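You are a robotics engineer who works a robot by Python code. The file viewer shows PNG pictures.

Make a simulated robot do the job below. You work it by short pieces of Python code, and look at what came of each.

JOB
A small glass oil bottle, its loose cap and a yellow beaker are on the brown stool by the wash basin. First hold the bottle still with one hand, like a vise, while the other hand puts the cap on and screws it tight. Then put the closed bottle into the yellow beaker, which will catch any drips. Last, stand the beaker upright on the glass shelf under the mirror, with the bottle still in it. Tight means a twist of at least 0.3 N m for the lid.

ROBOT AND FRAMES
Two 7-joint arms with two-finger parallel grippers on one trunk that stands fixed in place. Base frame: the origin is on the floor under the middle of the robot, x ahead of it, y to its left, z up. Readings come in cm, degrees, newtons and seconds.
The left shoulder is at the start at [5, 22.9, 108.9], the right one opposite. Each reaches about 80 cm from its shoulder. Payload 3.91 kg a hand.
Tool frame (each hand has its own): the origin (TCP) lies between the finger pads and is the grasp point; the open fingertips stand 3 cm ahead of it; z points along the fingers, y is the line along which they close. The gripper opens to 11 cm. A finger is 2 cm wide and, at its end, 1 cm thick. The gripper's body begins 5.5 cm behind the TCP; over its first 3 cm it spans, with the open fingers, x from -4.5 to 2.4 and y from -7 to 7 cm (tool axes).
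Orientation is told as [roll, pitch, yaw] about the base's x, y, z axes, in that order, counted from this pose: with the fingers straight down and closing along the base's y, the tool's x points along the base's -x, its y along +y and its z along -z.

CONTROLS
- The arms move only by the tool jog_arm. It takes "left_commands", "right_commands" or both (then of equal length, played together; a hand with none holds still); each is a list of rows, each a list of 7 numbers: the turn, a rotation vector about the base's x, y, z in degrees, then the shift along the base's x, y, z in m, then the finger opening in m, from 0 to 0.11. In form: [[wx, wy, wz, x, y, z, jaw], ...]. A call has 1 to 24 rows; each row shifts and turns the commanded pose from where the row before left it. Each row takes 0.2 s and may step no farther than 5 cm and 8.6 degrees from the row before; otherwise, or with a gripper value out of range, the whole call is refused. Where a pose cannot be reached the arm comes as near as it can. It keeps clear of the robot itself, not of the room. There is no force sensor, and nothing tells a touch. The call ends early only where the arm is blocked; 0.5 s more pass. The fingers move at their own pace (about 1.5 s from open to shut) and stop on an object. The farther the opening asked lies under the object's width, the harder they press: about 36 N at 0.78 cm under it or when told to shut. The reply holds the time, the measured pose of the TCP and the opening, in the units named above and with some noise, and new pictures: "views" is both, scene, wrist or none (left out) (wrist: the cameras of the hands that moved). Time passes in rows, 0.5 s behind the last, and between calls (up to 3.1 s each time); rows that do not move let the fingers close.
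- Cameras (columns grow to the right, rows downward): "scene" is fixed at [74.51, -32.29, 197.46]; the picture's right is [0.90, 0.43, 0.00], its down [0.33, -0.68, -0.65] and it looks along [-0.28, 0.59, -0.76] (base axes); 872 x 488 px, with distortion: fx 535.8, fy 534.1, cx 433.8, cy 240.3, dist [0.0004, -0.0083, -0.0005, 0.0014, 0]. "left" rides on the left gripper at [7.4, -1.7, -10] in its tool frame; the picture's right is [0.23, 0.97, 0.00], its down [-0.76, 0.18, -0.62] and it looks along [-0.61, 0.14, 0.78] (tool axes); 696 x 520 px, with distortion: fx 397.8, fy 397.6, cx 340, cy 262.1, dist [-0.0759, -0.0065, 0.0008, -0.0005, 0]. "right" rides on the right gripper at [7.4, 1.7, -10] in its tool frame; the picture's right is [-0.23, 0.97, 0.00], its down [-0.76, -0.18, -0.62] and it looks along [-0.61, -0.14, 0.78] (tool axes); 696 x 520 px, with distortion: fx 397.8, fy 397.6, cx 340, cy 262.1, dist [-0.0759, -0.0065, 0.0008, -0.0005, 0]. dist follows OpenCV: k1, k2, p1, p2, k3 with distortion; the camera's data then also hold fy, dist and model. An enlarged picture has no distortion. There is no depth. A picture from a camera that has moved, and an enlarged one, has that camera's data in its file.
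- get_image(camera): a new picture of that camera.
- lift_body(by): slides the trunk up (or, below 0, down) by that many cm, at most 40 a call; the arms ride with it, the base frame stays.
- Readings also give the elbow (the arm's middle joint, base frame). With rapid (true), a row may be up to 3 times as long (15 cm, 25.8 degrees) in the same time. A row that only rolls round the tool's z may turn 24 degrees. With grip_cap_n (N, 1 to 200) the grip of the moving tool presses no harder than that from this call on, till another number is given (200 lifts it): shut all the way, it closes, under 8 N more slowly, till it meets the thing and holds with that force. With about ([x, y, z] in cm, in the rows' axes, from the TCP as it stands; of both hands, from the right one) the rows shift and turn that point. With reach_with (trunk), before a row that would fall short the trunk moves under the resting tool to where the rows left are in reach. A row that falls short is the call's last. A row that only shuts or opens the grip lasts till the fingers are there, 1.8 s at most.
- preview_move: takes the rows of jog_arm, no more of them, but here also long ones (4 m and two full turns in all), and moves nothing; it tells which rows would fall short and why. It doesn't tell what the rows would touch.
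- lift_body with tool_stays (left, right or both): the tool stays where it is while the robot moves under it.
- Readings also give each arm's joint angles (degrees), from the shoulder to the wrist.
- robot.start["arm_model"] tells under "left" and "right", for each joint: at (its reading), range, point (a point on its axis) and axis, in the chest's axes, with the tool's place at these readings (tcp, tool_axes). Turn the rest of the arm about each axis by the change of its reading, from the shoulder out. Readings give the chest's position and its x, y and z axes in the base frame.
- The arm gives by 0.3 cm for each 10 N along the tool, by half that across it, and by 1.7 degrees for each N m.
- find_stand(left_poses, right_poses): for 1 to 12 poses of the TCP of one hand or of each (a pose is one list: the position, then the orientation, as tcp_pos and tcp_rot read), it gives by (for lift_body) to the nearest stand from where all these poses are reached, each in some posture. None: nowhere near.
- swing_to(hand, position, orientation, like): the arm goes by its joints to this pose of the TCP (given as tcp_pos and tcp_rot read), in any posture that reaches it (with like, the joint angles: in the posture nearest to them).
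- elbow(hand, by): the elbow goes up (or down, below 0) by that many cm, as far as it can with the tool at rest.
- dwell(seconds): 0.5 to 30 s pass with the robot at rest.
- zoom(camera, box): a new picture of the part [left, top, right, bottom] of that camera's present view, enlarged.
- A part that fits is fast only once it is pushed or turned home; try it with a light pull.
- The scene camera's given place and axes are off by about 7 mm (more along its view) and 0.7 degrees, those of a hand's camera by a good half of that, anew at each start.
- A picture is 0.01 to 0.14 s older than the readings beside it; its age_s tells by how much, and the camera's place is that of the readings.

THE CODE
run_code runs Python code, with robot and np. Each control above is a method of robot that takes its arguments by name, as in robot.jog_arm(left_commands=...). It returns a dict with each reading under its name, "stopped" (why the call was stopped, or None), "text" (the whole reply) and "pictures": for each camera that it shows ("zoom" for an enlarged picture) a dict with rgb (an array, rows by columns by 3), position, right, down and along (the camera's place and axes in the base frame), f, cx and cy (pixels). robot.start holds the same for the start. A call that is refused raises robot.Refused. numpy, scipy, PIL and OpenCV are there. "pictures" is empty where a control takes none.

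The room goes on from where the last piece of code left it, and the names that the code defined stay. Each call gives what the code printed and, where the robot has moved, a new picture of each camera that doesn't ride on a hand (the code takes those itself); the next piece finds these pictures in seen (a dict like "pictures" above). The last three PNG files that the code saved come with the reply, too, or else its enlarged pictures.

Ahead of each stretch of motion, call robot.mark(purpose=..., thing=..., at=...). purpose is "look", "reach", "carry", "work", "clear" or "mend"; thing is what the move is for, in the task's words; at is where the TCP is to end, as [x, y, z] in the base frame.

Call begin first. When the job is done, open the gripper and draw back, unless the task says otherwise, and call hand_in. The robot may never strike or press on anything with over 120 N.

Request:
begin()

```text
The code runs in /workdir/runs/start0.
t: 0.0
left_tcp_pos: [27.02, 41.3, 128.74]
left_tcp_rot: [-0.2, 0.2, 0.0]
left_finger_gap: 11.01
left_joint angles: [15.0, 143.2, 7.9, 83.2, 143.7, -115.2, 2.5]
left_elbow: [0.86, 41.25, 133.42]
right_tcp_pos: [35.17, 1.43, 128.53]
right_tcp_rot: [0.0, -0.1, 0.0]
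right_finger_gap: 11.01
right_joint angles: [142.3, 3.4, -90.4, 60.4, -42.6, 115.2, -111.9]
right_elbow: [23.85, -23.01, 133.6]
trunk travel left (down, up): [-30.9, 19.4]
chest position: [0.09, 0.11, 108.88]
chest axes: [[1.0, 0.0, 0.0], [0.0, 1.0, 0.0], [0.0, 0.0, 1.0]]
at 0 s; pictures: scene
```

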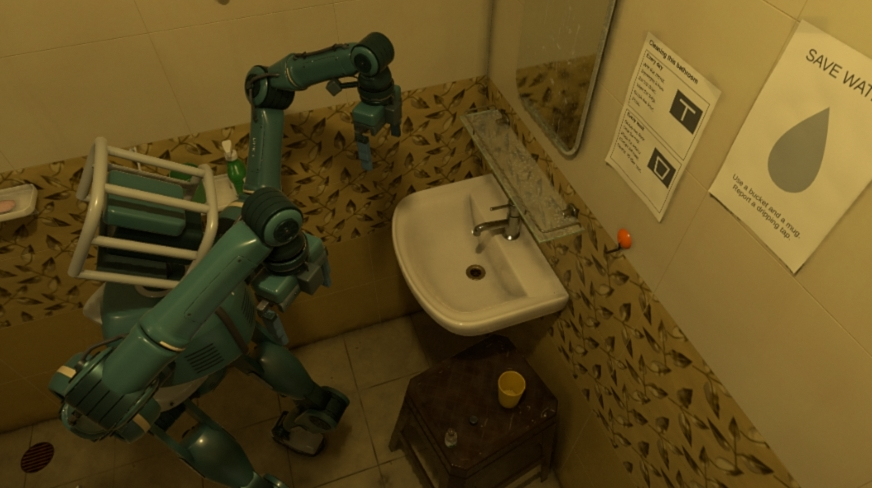

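```python
from PIL import Image
print({k:v for k,v in robot.start.items() if k not in('pictures','text')})
def save(p,name): Image.fromarray(p['rgb']).save(name)
z1=robot.zoom(camera='scene',box=[420,350,570,470])['pictures']['zoom']; save(z1,'z1.png')
z2=robot.zoom(camera='scene',box=[430,90,630,270])['pictures']['zoom']; save(z2,'z2.png')
z3=robot.zoom(camera='scene',box=[350,280,620,488])['pictures']['zoom']; save(z3,'z3.png')
print({k:v for k,v in z1.items() if k!='rgb'}, z1['rgb'].shape)
```

```text
{'stopped': None, 't': 0.0, 'left_tcp_pos': [27.02, 41.3, 128.74], 'left_tcp_rot': [-0.2, 0.2, 0.0], 'left_finger_gap': 11.01, 'left_joint angles': [15.0, 143.2, 7.9, 83.2, 143.7, -115.2, 2.5], 'left_elbow': [0.86, 41.25, 133.42], 'right_tcp_pos': [35.17, 1.43, 128.53], 'right_tcp_rot': [0.0, -0.1, 0.0], 'right_finger_gap': 11.01, 'right_joint angles': [142.3, 3.4, -90.4, 60.4, -42.6, 115.2, -111.9], 'right_elbow': [23.85, -23.01, 133.6], 'trunk travel left (down, up)': [-30.9, 19.4], 'chest position': [0.09, 0.11, 108.88], 'chest axes': [[1.0, 0.0, 0.0], [0.0, 1.0, 0.0], [0.0, 0.0, 1.0]], 'arm_model': {'left': {'at': [14.95, 143.19, 7.92, 83.22, 143.67, -115.17, 2.53], 'range': [[-66.0, 170.0], [-23.0, 147.0], [-147.0, 147.0], [2.0, 144.0], [-164.0, 164.0], [-115.0, 115.0], [-172.0, 172.0]], 'point': [[5.0, 16.46, 0.0], [5.0, 22.9, 0.0], [3.08, 28.47, 7.19], [0.47, 41.25, 24.65], [8.52, 42.1, 30.18], [26.97, 41.3, 38.84], [26.97, 41.3, 33.34]], 'axis': [[0.0, -1.0, 0.0], [0.9661, 0.0, 0.258], [0.2066, -0.5992, -0.7735], [0.2863, 0.793, -0.5378], [-0.9046, 0.0388, -0.4244], [-0.0437, -0.999, 0.0017], [0.001, 0.0016, 1.0]], 'slides': [False, False, False, False, False, False, False], 'tcp': [26.96, 41.27, 19.84], 'tool_axes': [[-1.0, -0.0005, 0.001], [-0.0005, 1.0, -0.0016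], [-0.001, -0.0016, -1.0]]}, 'right': {'at': [142.27, 3.37, -90.44, 60.43, -42.58, 115.16, -111.95], 'range': [[-66.0, 170.0], [-23.0, 147.0], [-147.0, 147.0], [2.0, 144.0], [-164.0, 164.0], [-115.0, 115.0], [-172.0, 172.0]], 'point': [[5.0, -16.46, 0.0], [5.0, -22.9, 0.0], [10.68, -23.45, 7.34], [24.02, -22.72, 24.56], [28.29, -15.76, 29.98], [35.18, 1.37, 38.67], [35.18, 1.37, 33.17]], 'axis': [[0.0, -1.0, 0.0], [0.7909, 0.0, -0.6119], [0.6109, -0.0587, 0.7895], [-0.7906, 0.0076, 0.6123], [0.338, 0.8392, 0.426], [-0.9276, 0.3735, 0.0002], [0.0002, 0.0009, -1.0]], 'slides': [False, False, False, False, False, False, False], 'tcp': [35.19, 1.38, 19.67], 'tool_axes': [[-1.0, -0.0003, -0.0002], [-0.0003, 1.0, 0.0009], [0.0002, 0.0009, -1.0]]}}}
{'position': array([ 74.51, -32.29, 197.46]), 'right': array([0.9009, 0.434 , 0.    ]), 'down': array([ 0.3295, -0.684 , -0.6508]), 'along': array([-0.2824,  0.5863, -0.7593]), 'f': 2163.9, 'cx': 189.4, 'cy': -444.3, 'age_s': 0.02} (487, 872, 3)
at 0 s; pictures: z1.png, z2.png, z3.png
```

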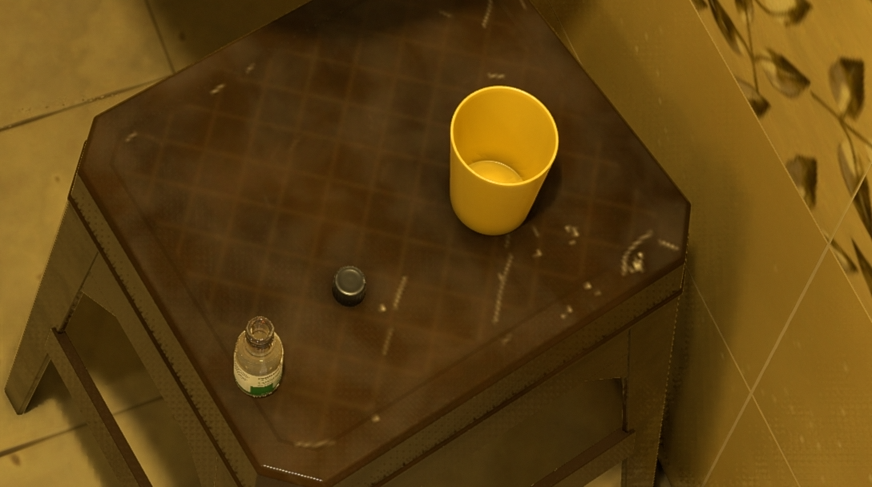

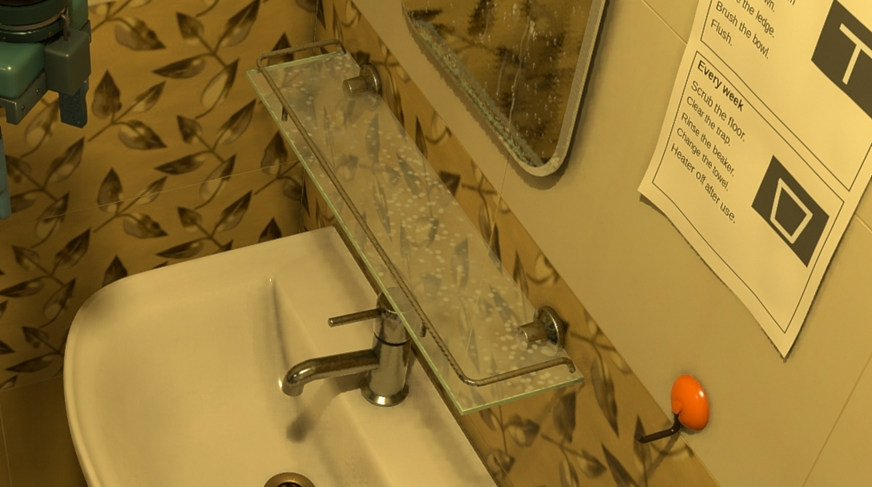

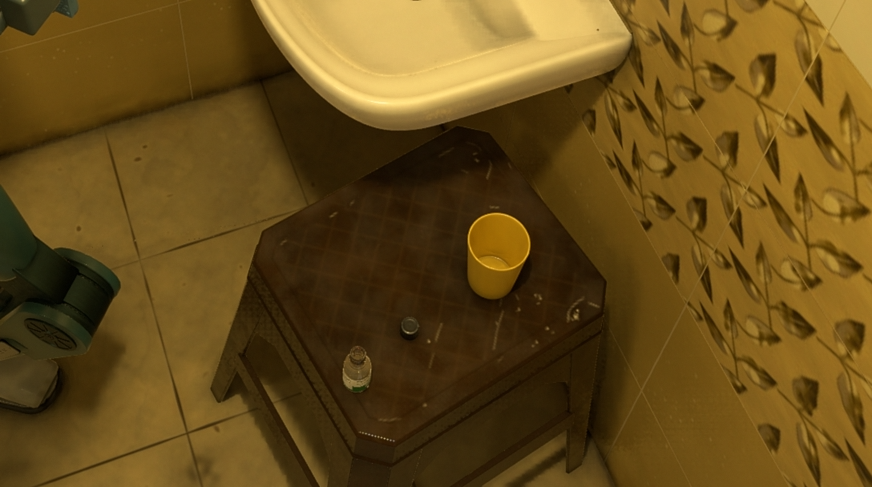

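```python
S0=robot.get_image(camera='scene')['pictures']['scene']
L0=robot.get_image(camera='left')['pictures']['left']; save(L0,'l0.png')
R0=robot.get_image(camera='right')['pictures']['right']; save(R0,'r0.png')
for p in (S0,L0,R0): print({k:v for k,v in p.items() if k!='rgb'})
```

```text
{'position': array([ 74.51, -32.29, 197.46]), 'right': array([0.9009, 0.434 , 0.    ]), 'down': array([ 0.3295, -0.684 , -0.6508]), 'along': array([-0.2824,  0.5863, -0.7593]), 'f': 535.8, 'cx': 433.8, 'cy': 240.3, 'fy': 534.1, 'dist': array([ 0.0004, -0.0083, -0.0005,  0.0014,  0.    ]), 'model': 'radial', 'age_s': 0.02}
{'position': array([ 19.58,  39.57, 138.86]), 'right': array([-2.270e-01,  9.739e-01, -3.000e-04]), 'down': array([0.7624, 0.1779, 0.622 ]), 'along': array([ 0.6058,  0.141 , -0.7829]), 'f': 397.8, 'cx': 340.0, 'cy': 262.1, 'fy': 397.6, 'dist': array([-0.0759, -0.0065,  0.0008, -0.0005,  0.    ]), 'model': 'radial', 'age_s': 0.02}
{'position': array([ 27.88,   3.15, 138.5 ]), 'right': array([ 2.274e-01,  9.738e-01, -1.000e-04]), 'down': array([ 0.7622, -0.1779,  0.6224]), 'along': array([ 0.606 , -0.1416, -0.7828]), 'f': 397.8, 'cx': 340.0, 'cy': 262.1, 'fy': 397.6, 'dist': array([-0.0759, -0.0065,  0.0008, -0.0005,  0.    ]), 'model': 'radial', 'age_s': 0.029}
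at 0 s; pictures: l0.png, r0.png
```

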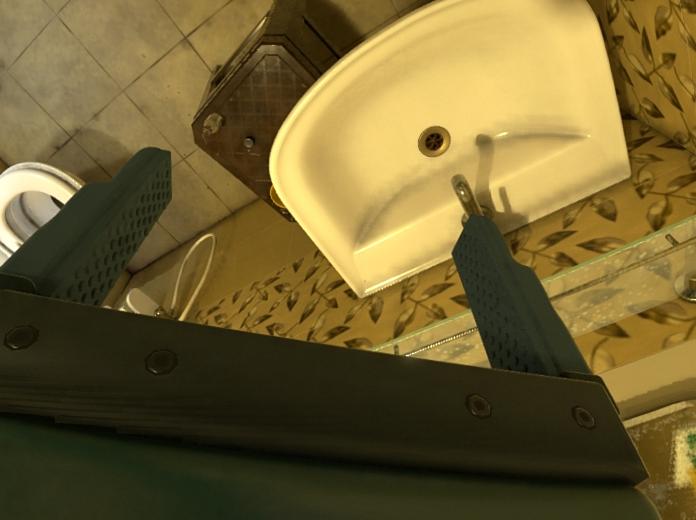

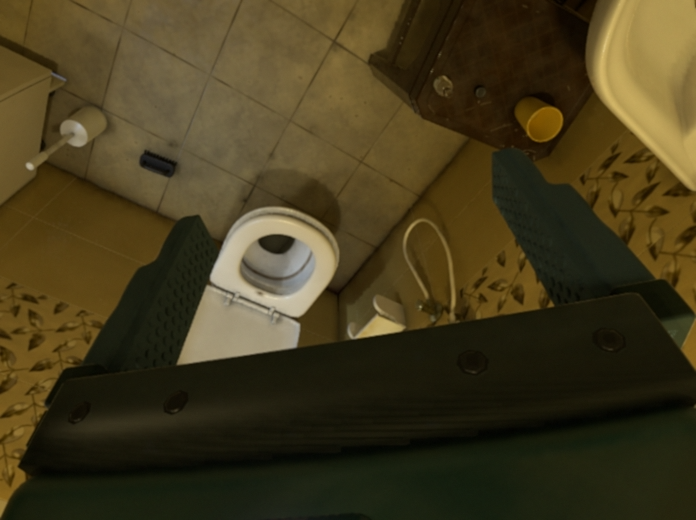

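```python
import cv2
def ray(p,u,v):
    fy=p.get('fy',p['f'])
    if 'dist' in p and p.get('dist') is not None:
        K=np.array([[p['f'],0,p['cx']],[0,fy,p['cy']],[0,0,1.]])
        x,y=cv2.undistortPoints(np.array([[[u,v]]],float),K,np.array(p['dist'],float))[0,0]
    else:
        x,y=(u-p['cx'])/p['f'],(v-p['cy'])/fy
    d=np.array(p['along'])+x*np.array(p['right'])+y*np.array(p['down'])
    return np.array(p['position'],float), d/np.linalg.norm(d)
def proj(p,X):
    X=np.atleast_2d(np.array(X,float))-np.array(p['position'])
    c=np.stack([X@p['right'],X@p['down'],X@p['along']],1)
    fy=p.get('fy',p['f'])
    K=np.array([[p['f'],0,p['cx']],[0,fy,p['cy']],[0,0,1.]])
    d=np.array(p['dist'],float) if p.get('dist') is not None else np.zeros(5)
    return cv2.projectPoints(c,np.zeros(3),np.zeros(3),K,d)[0][:,0]
def tri(*obs):
    A=np.zeros((3,3));b=np.zeros(3);rs=[]
    for p,u,v in obs:
        o,d=ray(p,u,v);M=np.eye(3)-np.outer(d,d);A+=M;b+=M@o;rs.append((o,M))
    X=np.linalg.solve(A,b)
    return X.round(2),[round(float(np.linalg.norm(M@(X-o))),2) for o,M in rs]
def atz(p,u,v,z):
    o,d=ray(p,u,v);return (o+d*(z-o[2])/d[2]).round(2)
def zoom(cam,box,name):
    p=robot.zoom(camera=cam,box=box)['pictures']['zoom']; save(p,name); return p
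zr=zoom('right',[400,40,590,180],'zr.png')
zl=zoom('left',[170,90,330,210],'zl.png')
zs=zoom('scene',[425,400,515,455],'zs.png')
```

```text
at 0 s; pictures: zr.png, zl.png, zs.png
```

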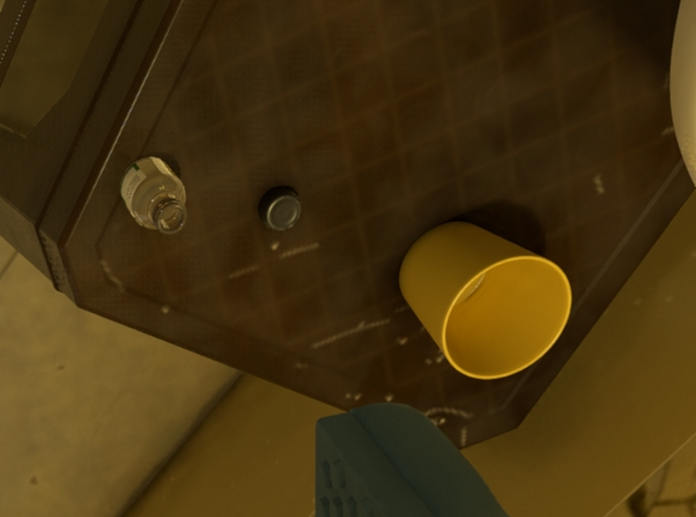

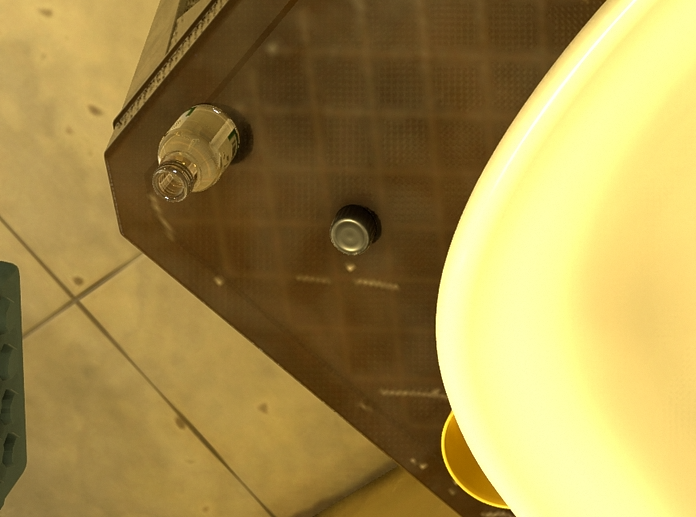

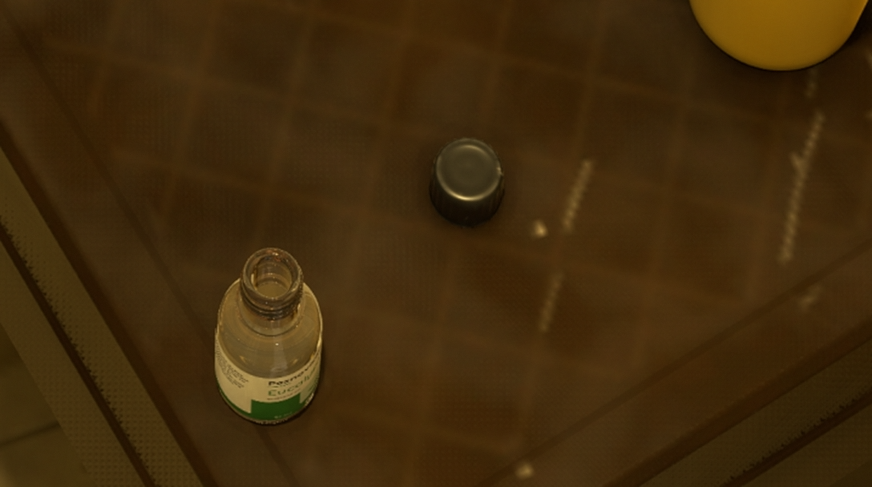

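```python
print('mouth',tri((zr,171,217),(zl,172,183),(zs,272,274)))
print('cap top',tri((zr,283,212),(zl,351,235),(zs,468,167)))
print('spot',tri((zr,275,246),(zl,350,267),(zs,540,229)))
print('spot2',tri((zr,165,310),(zl,219,281),(zs,525,470)))
print('rim',tri((zr,507,317),(z1,504,135)))
print('mouth rl',tri((zr,171,217),(zl,172,183)))
print('cap top rl',tri((zr,283,212),(zl,351,235)))
print('spot rl',tri((zr,275,246),(zl,350,267)))
print('spot2 rl',tri((zr,165,310),(zl,219,281)))
for p in (zr,zl,zs,z1): print(p['f'])
```

```text
mouth (array([54.95, 18.91, 55.83]), [0.78, 0.47, 0.39])
cap top (array([58.34, 27.12, 49.53]), [0.83, 0.5, 0.43])
spot (array([61.02, 27.  , 47.75]), [0.9, 0.54, 0.48])
spot2 (array([63.56, 19.67, 47.85]), [0.85, 0.54, 0.43])
rim (array([64.96, 38.94, 55.88]), [0.46, 0.46])
mouth rl (array([54.05, 19.11, 58.01]), [0.37, 0.37])
cap top rl (array([57.34, 27.14, 51.91]), [0.42, 0.42])
spot rl (array([59.85, 27.03, 50.44]), [0.43, 0.43])
spot2 rl (array([62.38, 19.89, 50.41]), [0.43, 0.43])
1318.4
1637.8
4719.2
2163.9
at 0 s; pictures: none, as the robot has not moved
```

```python
za=zoom('left',[330,170,696,444],'za.png')
zb=zoom('left',[250,0,650,300],'zb.png')
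zc=zoom('scene',[370,160,620,345],'zc.png')
```

```text
at 0 s; pictures: za.png, zb.png, zc.png
```

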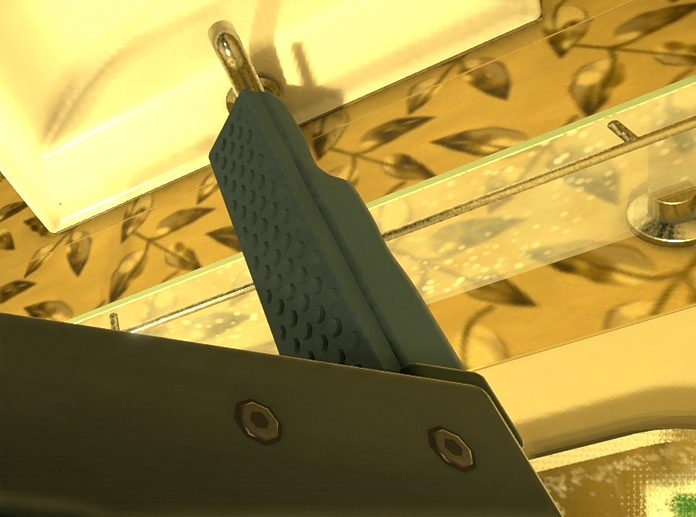

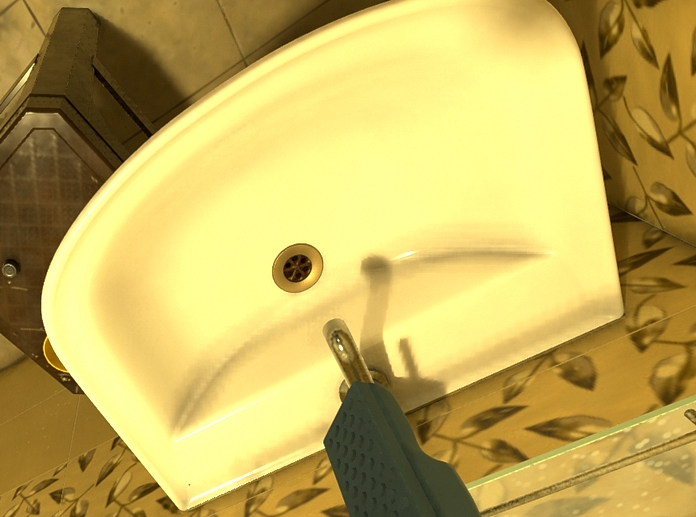

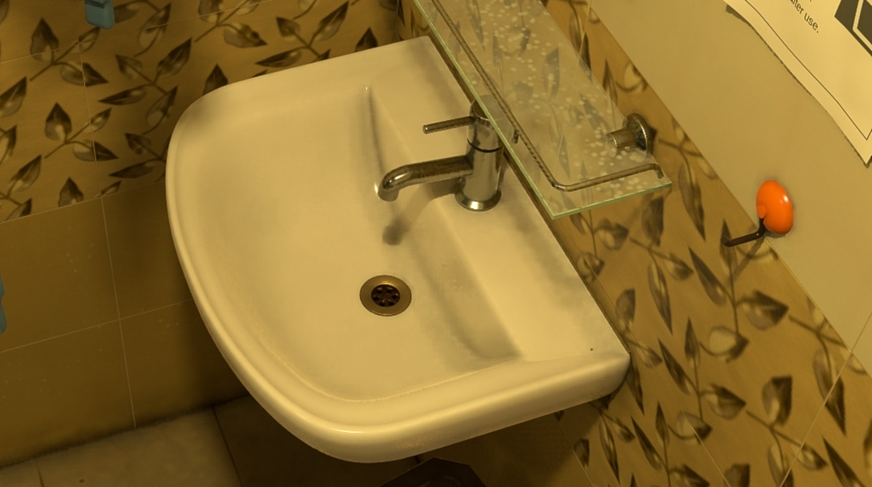

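```python
print('drain',tri((zb,297,268),(zc,385,295)))
print('basin near-wall corner',tri((zb,187,510),(zc,629,355)))
print('dot',tri((zb,188,484),(zc,591,349)))
print('basin far-wall corner',tri((zb,623,316),(zc,430,37)))
print('far post base',tri((za,613,124),(z2,284,119)))
print('near post base',tri((za,114,316),(z2,423,335)))
print('far mount',tri((za,668,213),(z2,369,79)))
for z in (86,88):
    print('basin rim z',z,[atz(zc,u,v,z).tolist() for u,v in [(629,355),(500,400),(400,430),(350,445),(300,425),(240,365),(185,265),(167,190),(190,110),(250,80),(430,37)]])
for z in (108,110,112):
    print('shelf z',z,[atz(z2,u,v,z).tolist() for u,v in [(247,72),(345,52),(583,380),(462,414)]])
print('stool',[atz(z1,u,v,48.5).tolist() for u,v in [(95,117),(78,172),(258,465),(325,482),(686,262),(690,205),(530,0),(310,0)]])
```

```text
drain (array([42.99, 63.06, 66.49]), [0.26, 0.26])
basin near-wall corner (array([71.51, 56.19, 81.25]), [0.39, 0.39])
dot (array([67.77, 55.44, 80.71]), [0.22, 0.22])
basin far-wall corner (array([35.65, 92.96, 80.03]), [0.61, 0.61])
far post base (array([ 33.47,  78.17, 105.87]), [0.47, 0.47])
near post base (array([ 56.3 ,  55.24, 106.19]), [0.28, 0.28])
far mount (array([ 38.85,  87.81, 105.68]), [0.14, 0.14])
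basin rim z 86 [[71.5, 52.13, 86.0], [62.08, 41.93, 86.0], [54.89, 34.85, 86.0], [51.38, 31.39, 86.0], [46.37, 31.34, 86.0], [38.38, 34.89, 86.0], [27.91, 43.36, 86.0], [21.42, 51.46, 86.0], [18.04, 63.01, 86.0], [21.92, 70.19, 86.0], [37.67, 85.75, 86.0]]
basin rim z 88 [[71.55, 50.62, 88.0], [62.3, 40.6, 88.0], [55.24, 33.64, 88.0], [51.8, 30.25, 88.0], [46.87, 30.19, 88.0], [39.03, 33.69, 88.0], [28.74, 42.0, 88.0], [22.37, 49.96, 88.0], [19.05, 61.3, 88.0], [22.87, 68.35, 88.0], [38.33, 83.64, 88.0]]
shelf z 108 [[28.23, 80.26, 108.0], [35.96, 87.75, 108.0], [70.27, 54.02, 108.0], [62.42, 46.14, 108.0]]
shelf z 110 [[29.26, 77.74, 110.0], [36.82, 85.06, 110.0], [70.36, 52.09, 110.0], [62.69, 44.38, 110.0]]
shelf z 112 [[30.3, 75.23, 112.0], [37.68, 82.38, 112.0], [70.46, 50.16, 112.0], [62.96, 42.63, 112.0]]
stool [[36.6, 30.29, 48.5], [37.46, 25.92, 48.5], [57.87, 12.8, 48.5], [62.33, 13.74, 48.5], [79.4, 38.63, 48.5], [78.39, 42.84, 48.5], [62.34, 53.49, 48.5], [47.06, 46.12, 48.5]]
at 0 s; pictures: none, as the robot has not moved
```

```python
from scipy.spatial.transform import Rotation as Rot
from scipy.optimize import least_squares
AM=robot.start['arm_model']
def fk(side,q,chest=(0,0,0)):
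    m=AM[side];R=np.eye(3);t=np.zeros(3);pts=[];axs=[]
    for i in range(7):
        p=np.array(m['point'][i]);a=np.array(m['axis'][i]);a=a/np.linalg.norm(a)
        pts.append(R@p+t);axs.append(R@a)
        Ri=Rot.from_rotvec(a*np.radians(q[i]-m['at'][i])).as_matrix()
        t=R@(p-Ri@p)+t;R=R@Ri
    T=R@np.array(m['tcp'])+t;Rt=R@np.array(m['tool_axes']).T
    c=np.array(chest,float)
    return T+c,Rt,np.array(pts)+c,np.array(axs)
R_REF=np.diag([-1.,1,-1])
def rpy2R(r): return Rot.from_euler('xyz',r,degrees=True).as_matrix()@R_REF
def R2rpy(R): return Rot.from_matrix(R@R_REF.T).as_euler('xyz',degrees=True)
zd=zoom('scene',[60,230,420,488],'zd.png')
ze=zoom('scene',[290,20,450,180],'ze.png')
zf=zoom('scene',[210,190,380,360],'zf.png')
print(robot.find_stand(left_poses=[[58,27,52.5,0,0,0]],right_poses=[[54,18,52]+list(R2rpy(np.array([[0,0,1],[0.84,-0.54,0],[0.54,0.84,0]]).T))]))
```

```text
solution.py:74: UserWarning: Gimbal lock detected. Setting third angle to zero since it is not possible to uniquely determine all angles.
{'stopped': None, 'text': 'by: -30.0', 'by': -30.0, 'pictures': {}}
at 0 s; pictures: scene, zd.png, ze.png, zf.png
```

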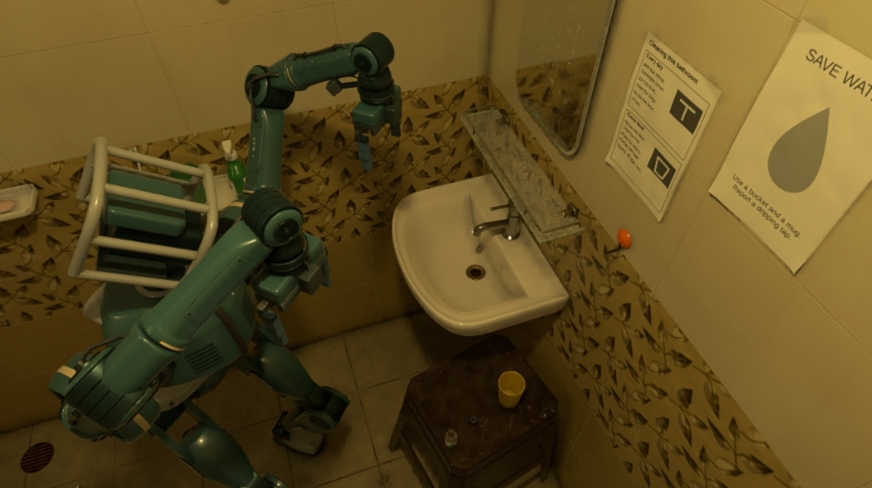

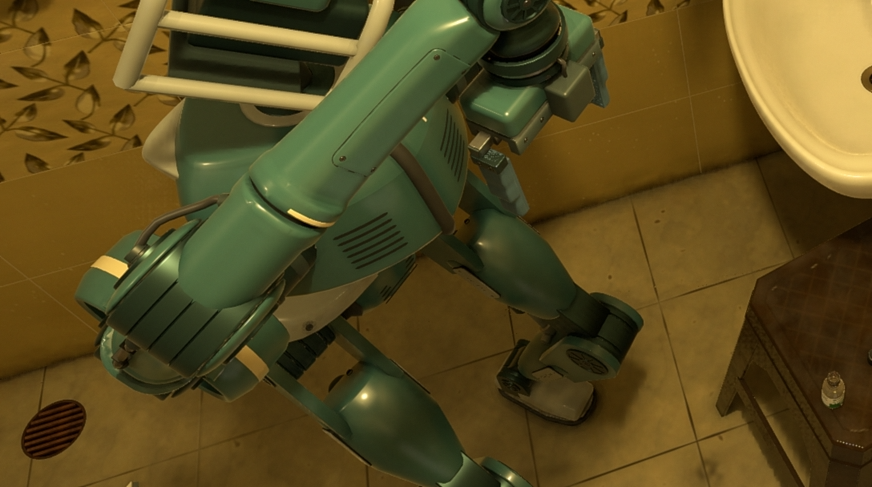

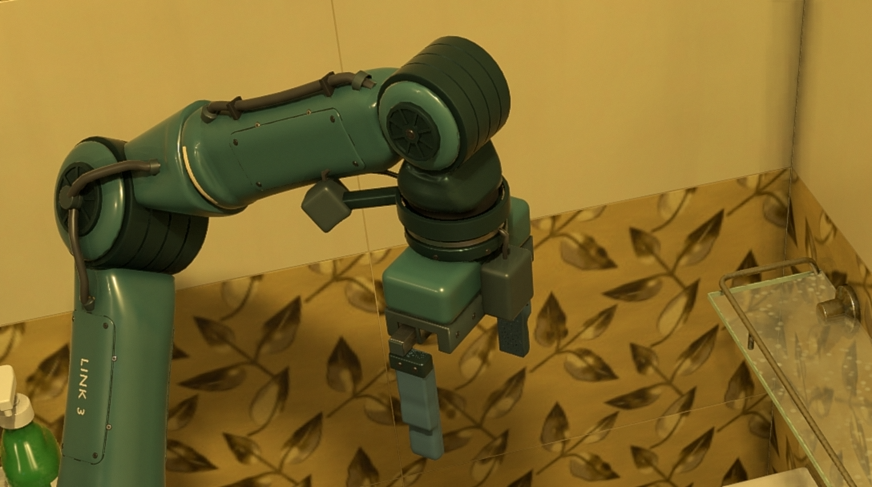

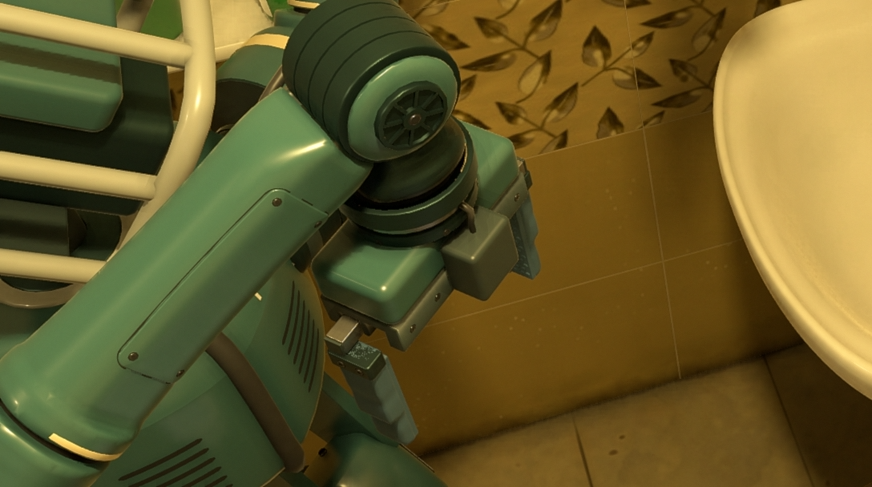

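```python
print('toe',atz(zd,585,415,2),'ankle',atz(zd,512,380,8))
for z in (25,30,35,40,45): print('knee',z,atz(zd,587,358,z),atz(zd,640,320,z))
def Rtool(z,x):
    z=np.array(z,float);z/=np.linalg.norm(z);x=np.array(x,float);x=x-z*(x@z);x/=np.linalg.norm(x)
    return np.stack([x,np.cross(z,x),z],1)
def hz(yaw,down,camup=True):
    a,d=np.radians([yaw,down]);z=[np.cos(a)*np.cos(d),np.sin(a)*np.cos(d),-np.sin(d)]
    x=np.array([np.cos(a)*np.sin(d),np.sin(a)*np.sin(d),np.cos(d)])
    return Rtool(z,x if camup else -x)
for P in ([58,27,52.5,0,0,0],[58,27,53.5,0,0,0],[54.5,19,58,0,0,0],[57,27,55,0,0,0]):
    print(P,robot.find_stand(left_poses=[P])['text'])
for yaw in (30,45,57):
  for dn in (5,15):
    for up in (True,False):
        print(yaw,dn,up,robot.find_stand(right_poses=[[54,18,52]+list(R2rpy(hz(yaw,dn,up)))])['text'])
```

```text
toe [ 7.87 10.49  2.  ] ankle [-6.28  8.66  8.  ]
knee 25 [10.5  13.89 25.  ] [15.2  23.92 25.  ]
knee 30 [12.36 12.55 30.  ] [16.92 22.29 30.  ]
knee 35 [14.21 11.21 35.  ] [18.64 20.66 35.  ]
knee 40 [16.07  9.87 40.  ] [20.36 19.03 40.  ]
knee 45 [17.92  8.54 45.  ] [22.08 17.4  45.  ]
[58, 27, 52.5, 0, 0, 0] by: -30.0
[58, 27, 53.5, 0, 0, 0] by: -30.0
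[54.5, 19, 58, 0, 0, 0] by: -30.0
[57, 27, 55, 0, 0, 0] by: -30.0
30 5 True by: -30.0
30 5 False by: -20.0
30 15 True by: -30.0
30 15 False by: -30.0
45 5 True by: -30.0
45 5 False by: -30.0
45 15 True by: -30.0
45 15 False by: -30.0
57 5 True by: -30.0
57 5 False by: -30.0
57 15 True by: -30.0
57 15 False by: -30.0
at 0 s; pictures: scene
```

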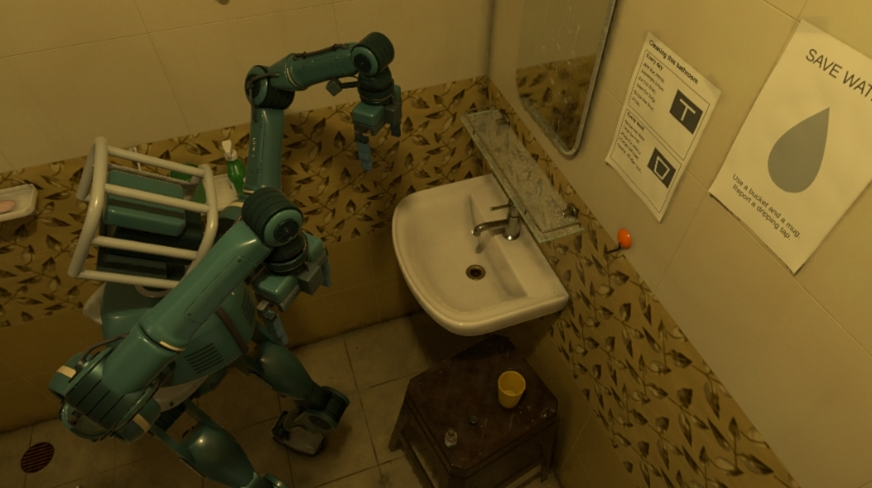

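```python
from PIL import ImageDraw
def overlay(p,pts,name,lines=(),r=2,col=(255,0,0),scale=1):
    im=Image.fromarray(p['rgb']).convert('RGB')
    if scale!=1: im=im.resize((im.width*scale,im.height*scale),Image.BICUBIC)
    d=ImageDraw.Draw(im)
    if len(pts):
      for u,v in (proj(p,pts)+.5)*scale-.5: d.ellipse([u-r,v-r,u+r,v+r],outline=col)
    for L in lines:
        d.line([tuple(x) for x in (proj(p,L)+.5)*scale-.5],fill=(0,255,255),width=1)
    im.save(name)
def tips(T,R,gap):
    return [[T+R@np.array([x,s*(gap/2+y),3]) for x,y in((-1,0),(1,0),(1,1),(-1,1),(-1,0))] for s in(-1,1)]
st=robot.start
TL,RL=np.array(st['left_tcp_pos']),rpy2R(st['left_tcp_rot']);TR,RR=np.array(st['right_tcp_pos']),rpy2R(st['right_tcp_rot'])
zg=zoom('scene',[335,115,425,180],'zg.png');zh=zoom('scene',[250,265,350,355],'zh.png')
overlay(zg,[],'zg.png',tips(TL,RL,11));overlay(zh,[],'zh.png',tips(TR,RR,11))
overlay(L0,[],'l0.png',tips(TL,RL,11))
```

```text
at 0 s; pictures: zg.png, zh.png, l0.png
```

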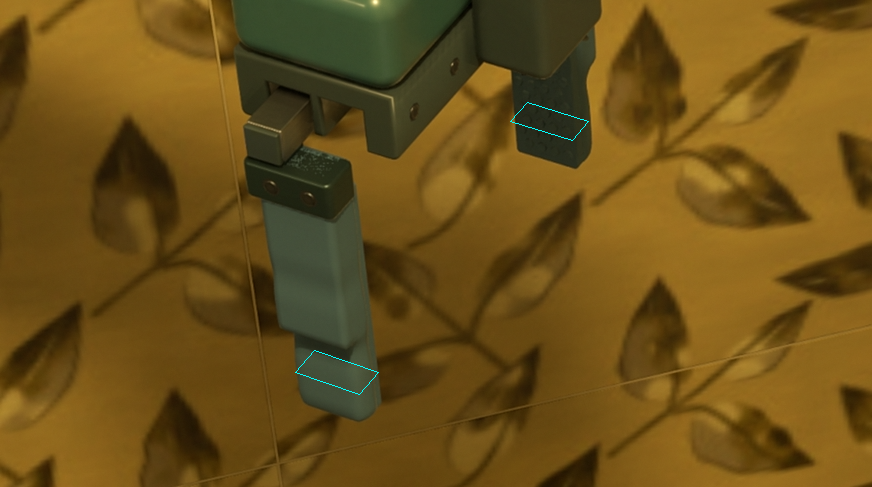

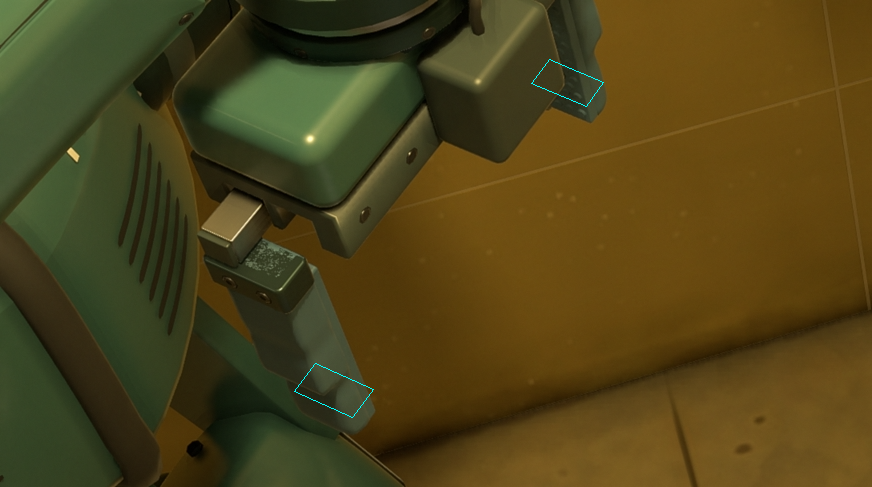

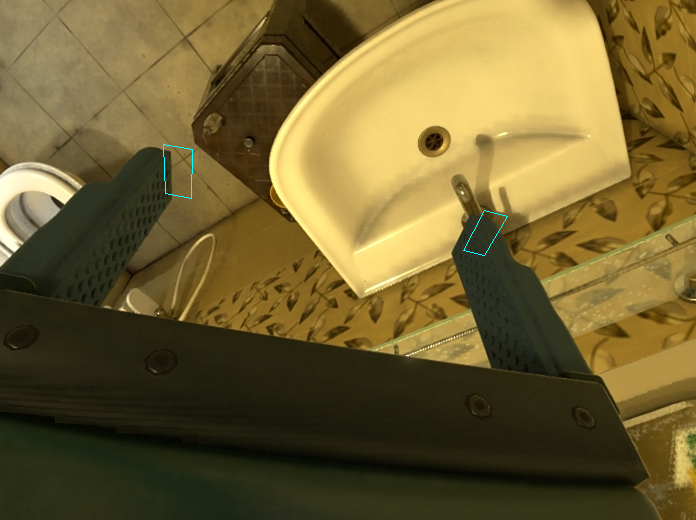

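```python
def ik(side,T,R,q0,chest,elbow=None,w=0.02):
    rng=np.array(AM[side]['range']);q0=np.clip(q0,rng[:,0]+.01,rng[:,1]-.01)
    def f(q):
        t,r,pts,_=fk(side,q,chest)
        e=[t-T,np.degrees(Rot.from_matrix(r@R.T).as_rotvec())*.5]
        e.append((q-q0)*0.002 if elbow is None else (pts[3]-elbow)*w)
        return np.concatenate(e)
    s=least_squares(f,q0,bounds=(rng[:,0],rng[:,1]))
    return s.x,np.linalg.norm(s.fun[:6]),fk(side,s.x,chest)[2]
CH=np.array([0.09,0.11,78.9])
np.set_printoptions(precision=2,suppress=True,linewidth=160)
def sols(side,T,R,chest=CH,n=40,elbow=None):
    rs=np.random.RandomState(0);rng=np.array(AM[side]['range']);out=[]
    for i in range(n):
        q,e,pts=ik(side,np.array(T,float),R,rs.uniform(rng[:,0],rng[:,1]),chest,elbow)
        if e<.1 and not any(np.abs(q-o[0]).max()<20 for o in out): out.append((q,pts[3]))
    for q,el in sorted(out,key=lambda o:o[1][2]): print('  ',q.round(0),el.round(1))
print('right vise up');sols('right',[54,18,52],hz(52,5),n=25)
print('left cap');sols('left',[58,27,52.5],rpy2R([0,0,0]),n=25)
print(robot.preview_move(left_commands=[[0,0,0,.2,-.2,-.1,.05],[0,0,0,.1,0.05,-.3,.05]]))
print('basin z81',[atz(zc,u,v,81).tolist() for u,v in [(629,355),(500,400),(400,430),(350,445),(300,425),(240,365),(185,265),(167,190),(190,110),(250,80),(430,37)]])
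print('basin z80 L',[atz(zb,u,v,80).tolist() for u,v in [(187,510),(130,445),(70,375),(48,335),(41,300),(50,260),(80,212),(150,140),(250,66),(330,24),(400,0)]])
```

```text
right vise up
   [  25.  -11.  -38.   71. -126.   17.  -46.] [ 19.1 -15.9  52. ]
   [ 17. -23. -20.  71.  54. -29. 112.] [ 15.3 -10.1  52.5]
   [  17.  -23.  -20.   71. -126.   29.  -68.] [ 15.3 -10.1  52.5]
   [  35.   -1.  -57.   71.   19.   -8. -171.] [ 23.6 -20.4  54.1]
   [  35.   -1.  -58.   71. -164.    8.   13.] [ 23.8 -20.6  54.2]
   [  37.    0.  -61.   71.   -0.   -7. -148.] [ 24.6 -21.2  54.8]
   [  43.    3.  -70.   71.  -34.   -9. -104.] [ 26.7 -22.4  56.6]
   [  70.    2. -112.   71.  127.   32.  136.] [ 34.  -22.2  67.6]
   [  70.    2. -112.   71.  -53.  -32.  -44.] [ 34.  -22.2  67.7]
   [  85.   -8. -137.   71.  -43.  -46.  -24.] [ 35.4 -17.2  74.7]
left cap
   [  50.    6.   -2.   65.    6. -115.   -1.] [30.  26.3 60.6]
   [ 51.  -4.  15.  65. 164. 114. 167.] [30.4 21.2 61. ]
   [  56.  -14.   33.   65.  -37. -109.  -24.] [31.1 16.6 63.1]
   [ 57. -16.  36.  65. 140. 108. 155.] [31.2 15.8 63.7]
   [  55.   23.  -32.   65. -139.  108. -163.] [29.8 34.3 63.9]
   [  56.   24.  -35.   65.   44. -107.   18.] [29.9 34.8 64.3]
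   [  65.  -23.   56.   65.  -59. -100.  -33.] [32.  12.4 67.5]
   [ 65.  32. -57.  65.  63. -97.  25.] [30.2 38.1 68.5]
   [ 78.  36. -82.  65.  80. -87.  29.] [30.8 39.6 73.6]
   [  97.   33. -119.   65.  -73.   70. -152.] [32.  38.4 81.2]
   [ 99. -23. 123.  65.  68.  67. 145.] [34.1 12.4 82.4]
   [  99.  -23.  124.   65. -112.  -67.  -35.] [34.1 12.4 82.4]
   [ 108.   24. -147.   65.  -48.   58. -160.] [33.  34.4 86.5]
   [108. -14. 147.  65.  44.  56. 153.] [34.4 16.6 86.9]
{'stopped': None, 'text': 'left hand would fall short: row 2 (row 2: joint 1, 2 at its end (1 is at the shoulder); short by 2.3 cm and 0.0 degrees; another posture of the arm reaches the last pose; with reach_with the robot looks for a place from which the rows are in reach)', 'left hand would fall short': 'row 2 (row 2: joint 1, 2 at its end (1 is at the shoulder); short by 2.3 cm and 0.0 degrees; another posture of the arm reaches the last pose; with reach_with the robot looks for a place from which the rows are in reach)', 'pictures': {}}
basin z81 [[71.36, 55.92, 81.0], [61.52, 45.26, 81.0], [54.01, 37.86, 81.0], [50.35, 34.25, 81.0], [45.1, 34.19, 81.0], [36.76, 37.91, 81.0], [25.82, 46.75, 81.0], [19.04, 55.22, 81.0], [15.5, 67.29, 81.0], [19.57, 74.79, 81.0], [36.01, 91.05, 81.0]]
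basin z80 L [[72.98, 56.91, 80.0], [64.09, 47.32, 80.0], [56.0, 38.79, 80.0], [51.65, 35.79, 80.0], [47.87, 34.6, 80.0], [43.5, 34.97, 80.0], [38.31, 37.12, 80.0], [30.89, 42.11, 80.0], [23.71, 48.83, 80.0], [19.61, 54.05, 80.0], [16.97, 58.7, 80.0]]
at 0 s; pictures: scene
```

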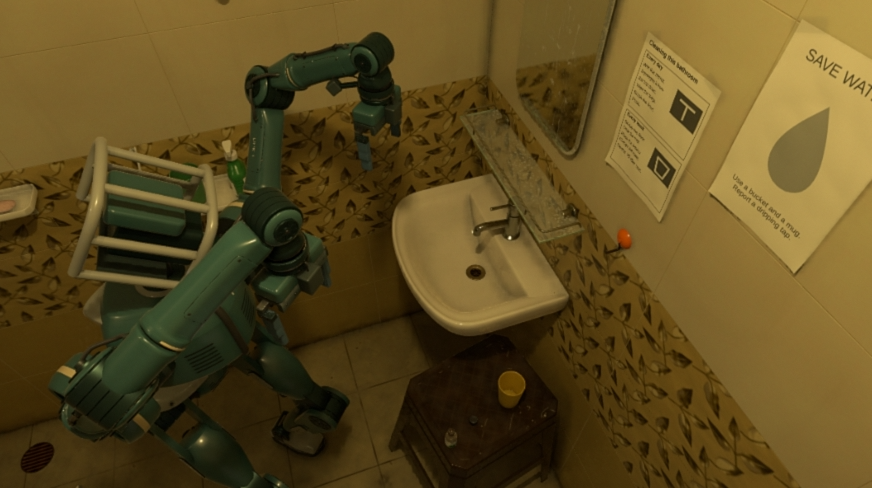

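```python
BAS=np.array([[72.5,56.3],[63,46],[55.5,38.3],[51.3,34.9],[47.5,33.9],[43.5,34.4],[37.5,37.2],[30.5,42.1],[23.5,48.8],[19,54.5],[15.5,62],[15.5,68],[19.5,75],[36,92.5]],np.float32)
def dbasin(P):
    d=-cv2.pointPolygonTest(BAS.reshape(-1,1,2),(float(P[0]),float(P[1])),True)
    dz=max(P[2]-82,66-P[2]) 
    return np.hypot(max(d,0),max(dz,0)) if (d>0 or dz>0) else max(d,dz)
def spheres(side,q,chest,gap=5):
    T,R,pts,_=fk(side,q,chest);S=[]
    for a in np.linspace(0,1,7): S.append(('upper',pts[1]*(1-a)+pts[3]*a,5))
    S.append(('elbow',pts[3],6.5))
    for a in np.linspace(0,1,10): S.append(('fore',pts[3]*(1-a)+pts[5]*a,4.3))
    S.append(('wrist',pts[5],4.8));S.append(('wrist',T-R[:,2]*13,4))
    for y in(-4,0,4):
        for z in(-7.5,-10): S.append(('body',T+R@np.array([0,y,z]),3))
    S.append(('motor',T+R@np.array([-3,0,-9]),2.5))
    S.append(('cam',T+R@np.array([8.4,-1.9 if side=='left' else 1.9,-11.2]),2.6))
    for s in(-1,1):
        for z in(-4,-1,2): S.append(('finger',T+R@np.array([0,s*(gap/2+.7),z]),1.3))
    return S
def clear(side,q,chest,gap=5):
    return min((round(dbasin(c)-r,1),n) for n,c,r in spheres(side,q,chest,gap))
CH=np.array([0.09,0.11,88.9]);CH0=np.array([0.09,0.11,108.88])
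print('right vise');sols('right',[53.5,18,52],hz(48,8),CH,n=25)
for nm,T in (('cap',[58,27,52.5]),('overcap',[57,24,63]),('screw',[54.5,19,59.5]),('over',[54.5,19,63])):
    for el in ([30,14,66],[30,20,62],[30,30,62],[30,36,70]):
        q,e,pts=ik('left',np.array(T),rpy2R([0,0,0]),np.array([50,0,0,60,0,-105,0.]),CH,np.array(el),0.01)
        print(nm,q.round(0),round(e,2),pts[3].round(0),clear('left',q,CH))
zi=zoom('scene',[150,110,330,240],'zi.png')
```

```text
right vise
   [  21.  -16.  -33.   53.  -81.   12. -102.] [ 17.4 -13.2  62. ]
   [ 23. -14. -38.  53. 108.  -9.  74.] [ 18.2 -14.2  62.1]
   [  26.  -10.  -47.   53.  -39.    5. -129.] [ 19.7 -15.8  62.4]
   [ 18. -23. -18.  53.  83. -20.  78.] [ 15.6 -10.1  62.5]
   [  28.   -9.  -52.   53.   -4.    4. -160.] [ 20.6 -16.6  62.7]
   [  29.   -8.  -55.   53. -159.   -4.   -1.] [ 21.1 -17.   62.9]
   [ 37.  -4. -72.  53. -99. -12. -43.] [ 24.3 -18.9  64.8]
   [ 48.  -2. -94.  53. -78. -23. -42.] [ 28.  -19.5  68.2]
   [  69.  -13. -140.   53.  -46.  -45.  -22.] [ 32.5 -14.6  76.7]
cap [ 50. -13.  37.  56. -35. -95. -21.] 0.0 [30. 17. 71.] (np.float64(5.0), 'body')
cap [ 46.  -4.  17.  56. -15. -99. -12.] 0.0 [29. 22. 69.] (np.float64(4.5), 'fore')
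cap [ 45.  10. -11.  56.  15. -99.   3.] 0.0 [28. 28. 69.] (np.float64(2.2), 'fore')
cap [ 52.  23. -42.  56.  45. -91.  16.] 0.0 [29. 34. 72.] (np.float64(-0.4), 'fore')
overcap [  51.  -13.   23.   70.  -28. -114.  -17.] 0.0 [30. 17. 71.] (np.float64(5.9), 'body')
overcap [  51.  -12.   20.   70.  -25. -115.  -15.] 0.0 [30. 17. 71.] (np.float64(5.9), 'body')
overcap [  51.  -12.   20.   70.  -25. -115.  -15.] 0.0 [30. 17. 71.] (np.float64(6.0), 'body')
overcap [  51.  -12.   20.   70.  -25. -115.  -15.] 0.0 [30. 17. 71.] (np.float64(6.0), 'body')
screw [  43.    7.  -17.   76.   18. -115.   16.] 0.0 [27. 26. 68.] (np.float64(7.8), 'fore')
screw [  43.    7.  -17.   76.   18. -115.   16.] 0.0 [27. 26. 68.] (np.float64(7.8), 'fore')
screw [  44.   10.  -22.   76.   24. -114.   20.] 0.0 [28. 28. 68.] (np.float64(6.8), 'elbow')
screw [  52.   23.  -44.   76.   48. -104.   33.] 0.0 [29. 34. 72.] (np.float64(1.2), 'elbow')
over [  50.   16.  -30.   78.   36. -115.   27.] 0.0 [29. 31. 71.] (np.float64(3.7), 'elbow')
over [  50.   16.  -30.   78.   36. -115.   27.] 0.0 [29. 31. 71.] (np.float64(3.7), 'elbow')
over [  50.   16.  -30.   78.   36. -115.   27.] 0.0 [29. 31. 71.] (np.float64(3.7), 'elbow')
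over [  54.   22.  -40.   78.   47. -110.   33.] 0.0 [30. 33. 73.] (np.float64(1.2), 'elbow')
at 0 s; pictures: zi.png
```

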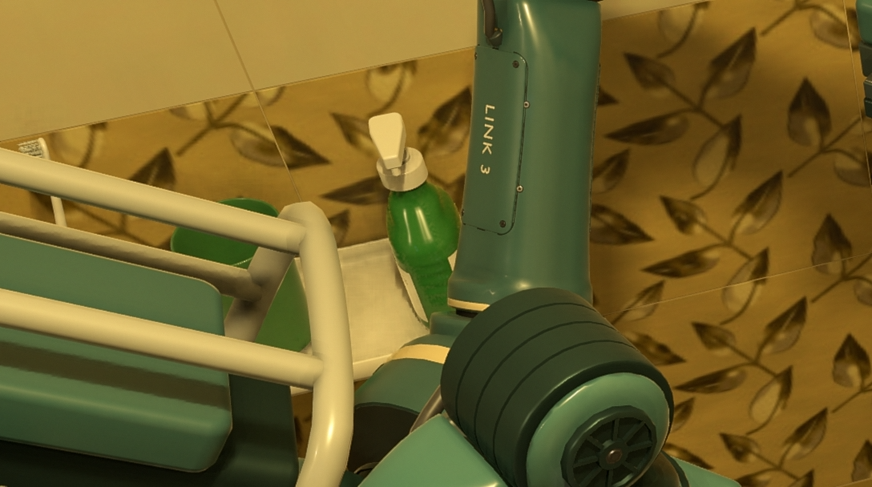

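```python
nW=np.array([0.715,0.699,0]);tW=np.array([-0.699,0.715,0])
for u,v in [(345,333),(420,311),(10,432)]: 
    P=atz(S0,u,v,0);print('left wall foot',P,P@tW)
for u,v in [(388,125),(425,240),(330,390)]:
    o,d=ray(zi,u,v)
    print([ (o+d*(k-o@tW)/(d@tW)).round(0).tolist() for k in (38,44,48)])
def swivel_scan(side,T,R,chest,q0,dirs):
    out=[]
    sh=np.array(AM[side]['point'][1])+chest;W=np.array(T)-19*R[:,2];ax=(W-sh)/np.linalg.norm(W-sh)
    dn=np.array([0,0,-1.]);dn-=ax*(dn@ax);dn/=np.linalg.norm(dn);lf=np.cross(dn,ax);lf*=np.sign(lf[1])
    rad=np.sqrt(max(31**2-(np.linalg.norm(W-sh)/2)**2,25))
    for a in dirs:
        el=(sh+W)/2+rad*(np.cos(np.radians(a))*dn+np.sin(np.radians(a))*lf)
        q,e,pts=ik(side,np.array(T,float),R,np.array(q0,float),chest,el,0.01)
        out.append((a,q,e,pts[3],clear(side,q,chest)))
    return out
for cz in (89,92,95):
    C=np.array([.09,.11,cz]);print('chest',cz)
    for nm,T in (('cap',[58,27,52.5]),('screw',[54.5,19,59.5]),('over',[54.5,19,62])):
        for a,q,e,el,c in swivel_scan('left',T,rpy2R([0,0,0]),C,[50,0,0,60,0,-105,0],(-35,0,30)):
            print('  ',nm,a,q.round(0),round(e,2),el.round(0),c)
    for yaw,dn in ((48,8),(40,8),(40,15)):
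        R=hz(yaw,dn);T=np.array([54.5,19,52])-R[:,2]*1.2
        q,e,pts=ik('right',T,R,np.array([48,-2,-94,53,-78,-23,-42.]),C);print('   right',yaw,dn,q.round(0),round(e,2))
```

```text
left wall foot [-10.29  57.23   0.  ] 48.112159999999996
left wall foot [13.32 80.87  0.  ] 48.51137
left wall foot [-100.53  -33.77    0.  ] 46.12492
[[-15.0, 38.0, 114.0], [-20.0, 42.0, 110.0], [-23.0, 44.0, 107.0]]
[[-15.0, 38.0, 104.0], [-20.0, 42.0, 99.0], [-23.0, 44.0, 96.0]]
[[-23.0, 31.0, 93.0], [-28.0, 34.0, 87.0], [-31.0, 37.0, 83.0]]
chest 89
   cap -35 [ 50. -12.  35.  55. -33. -95. -20.] 0.0 [29. 18. 70.] (np.float64(5.0), 'body')
   cap 0 [  44.    3.    3.   55.   -0. -100.   -4.] 0.0 [28. 25. 68.] (np.float64(3.4), 'fore')
   cap 30 [ 47.  16. -24.  55.  29. -96.   9.] 0.0 [28. 31. 70.] (np.float64(1.1), 'fore')
   screw -35 [  43.    6.  -16.   76.   17. -115.   16.] 0.01 [27. 26. 68.] (np.float64(7.9), 'fore')
   screw 0 [  43.    6.  -16.   76.   17. -115.   16.] 0.0 [27. 26. 68.] (np.float64(7.9), 'fore')
   screw 30 [  46.   14.  -28.   76.   32. -111.   24.] 0.0 [28. 30. 69.] (np.float64(5.1), 'elbow')
   over -35 [  48.   14.  -27.   77.   32. -115.   24.] 0.0 [29. 30. 70.] (np.float64(4.8), 'elbow')
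   over 0 [  48.   14.  -27.   77.   32. -115.   24.] 0.0 [29. 30. 70.] (np.float64(4.8), 'elbow')
   over 30 [  48.   14.  -28.   77.   33. -115.   25.] 0.0 [29. 30. 70.] (np.float64(4.6), 'elbow')
   right 48 8 [ 48.  -3. -94.  52. -78. -23. -41.] 0.0
   right 40 8 [ 45.  -5. -91.  53. -65. -29. -58.] 0.0
   right 40 15 [  53.   -4. -100.   58.  -40.  -31.  -69.] 0.0
chest 92
   cap -35 [ 49. -11.  35.  50. -32. -90. -19.] 0.0 [29. 18. 73.] (np.float64(5.0), 'body')
   cap 0 [ 44.   3.   3.  50.  -0. -95.  -4.] 0.0 [28. 25. 71.] (np.float64(3.4), 'fore')
   cap 30 [ 46.  15. -25.  50.  28. -91.   8.] 0.0 [28. 30. 73.] (np.float64(1.4), 'fore')
   screw -35 [  43.  -23.   26.   73.  -35. -106.  -17.] 0.0 [26. 12. 72.] (np.float64(9.3), 'body')
   screw 0 [  39.   -3.   -4.   73.   -0. -112.    5.] 0.0 [26. 21. 69.] (np.float64(9.3), 'body')
   screw 30 [  44.   14.  -29.   73.   30. -107.   23.] 0.0 [27. 30. 71.] (np.float64(5.7), 'elbow')
   over -35 [  41.    4.  -13.   75.   12. -115.   12.] 0.01 [27. 25. 70.] (np.float64(8.7), 'fore')
   over 0 [  41.    4.  -13.   75.   12. -115.   12.] 0.0 [27. 25. 70.] (np.float64(8.6), 'fore')
   over 30 [  45.   14.  -28.   75.   31. -111.   24.] 0.0 [28. 30. 72.] (np.float64(5.2), 'elbow')
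   right 48 8 [  48.   -7. -101.   42.  -87.  -27.  -26.] 0.0
   right 40 8 [ 44.  -8. -92.  43. -77. -29. -45.] 0.0
   right 40 15 [ 47.  -7. -95.  50. -53. -27. -63.] 0.0
chest 95
   cap -35 [ 49.  -9.  36.  44. -32. -85. -17.] 0.0 [29. 19. 76.] (np.float64(5.0), 'body')
   cap 0 [ 44.   3.   3.  44.  -0. -89.  -4.] 0.0 [28. 25. 74.] (np.float64(3.4), 'fore')
   cap 30 [ 46.  14. -25.  44.  27. -86.   7.] 0.0 [28. 30. 75.] (np.float64(1.7), 'fore')
   screw -35 [  41.  -22.   26.   70.  -34. -101.  -15.] 0.0 [26. 12. 74.] (np.float64(9.3), 'body')
   screw 0 [  37.   -3.   -4.   70.   -0. -107.    5.] 0.0 [25. 21. 72.] (np.float64(9.3), 'body')
   screw 30 [  42.   13.  -29.   70.   29. -103.   22.] 0.0 [27. 29. 74.] (np.float64(6.3), 'elbow')
   over -35 [  42.  -23.   26.   73.  -35. -105.  -16.] 0.0 [26. 12. 75.] (np.float64(9.3), 'body')
   over 0 [  38.   -3.   -4.   73.   -0. -111.    5.] 0.0 [26. 21. 72.] (np.float64(9.3), 'body')
   over 30 [  43.   14.  -29.   73.   30. -107.   23.] 0.0 [27. 29. 74.] (np.float64(5.8), 'elbow')
   right 48 8 [  47.  -14. -110.   26.  -94.  -32.   -9.] 0.0
   right 40 8 [  43.  -15. -100.   28.  -86.  -32.  -27.] 0.0
   right 40 15 [ 43. -11. -92.  39. -71. -24. -49.] 0.0
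at 0 s; pictures: none, as the robot has not moved
```

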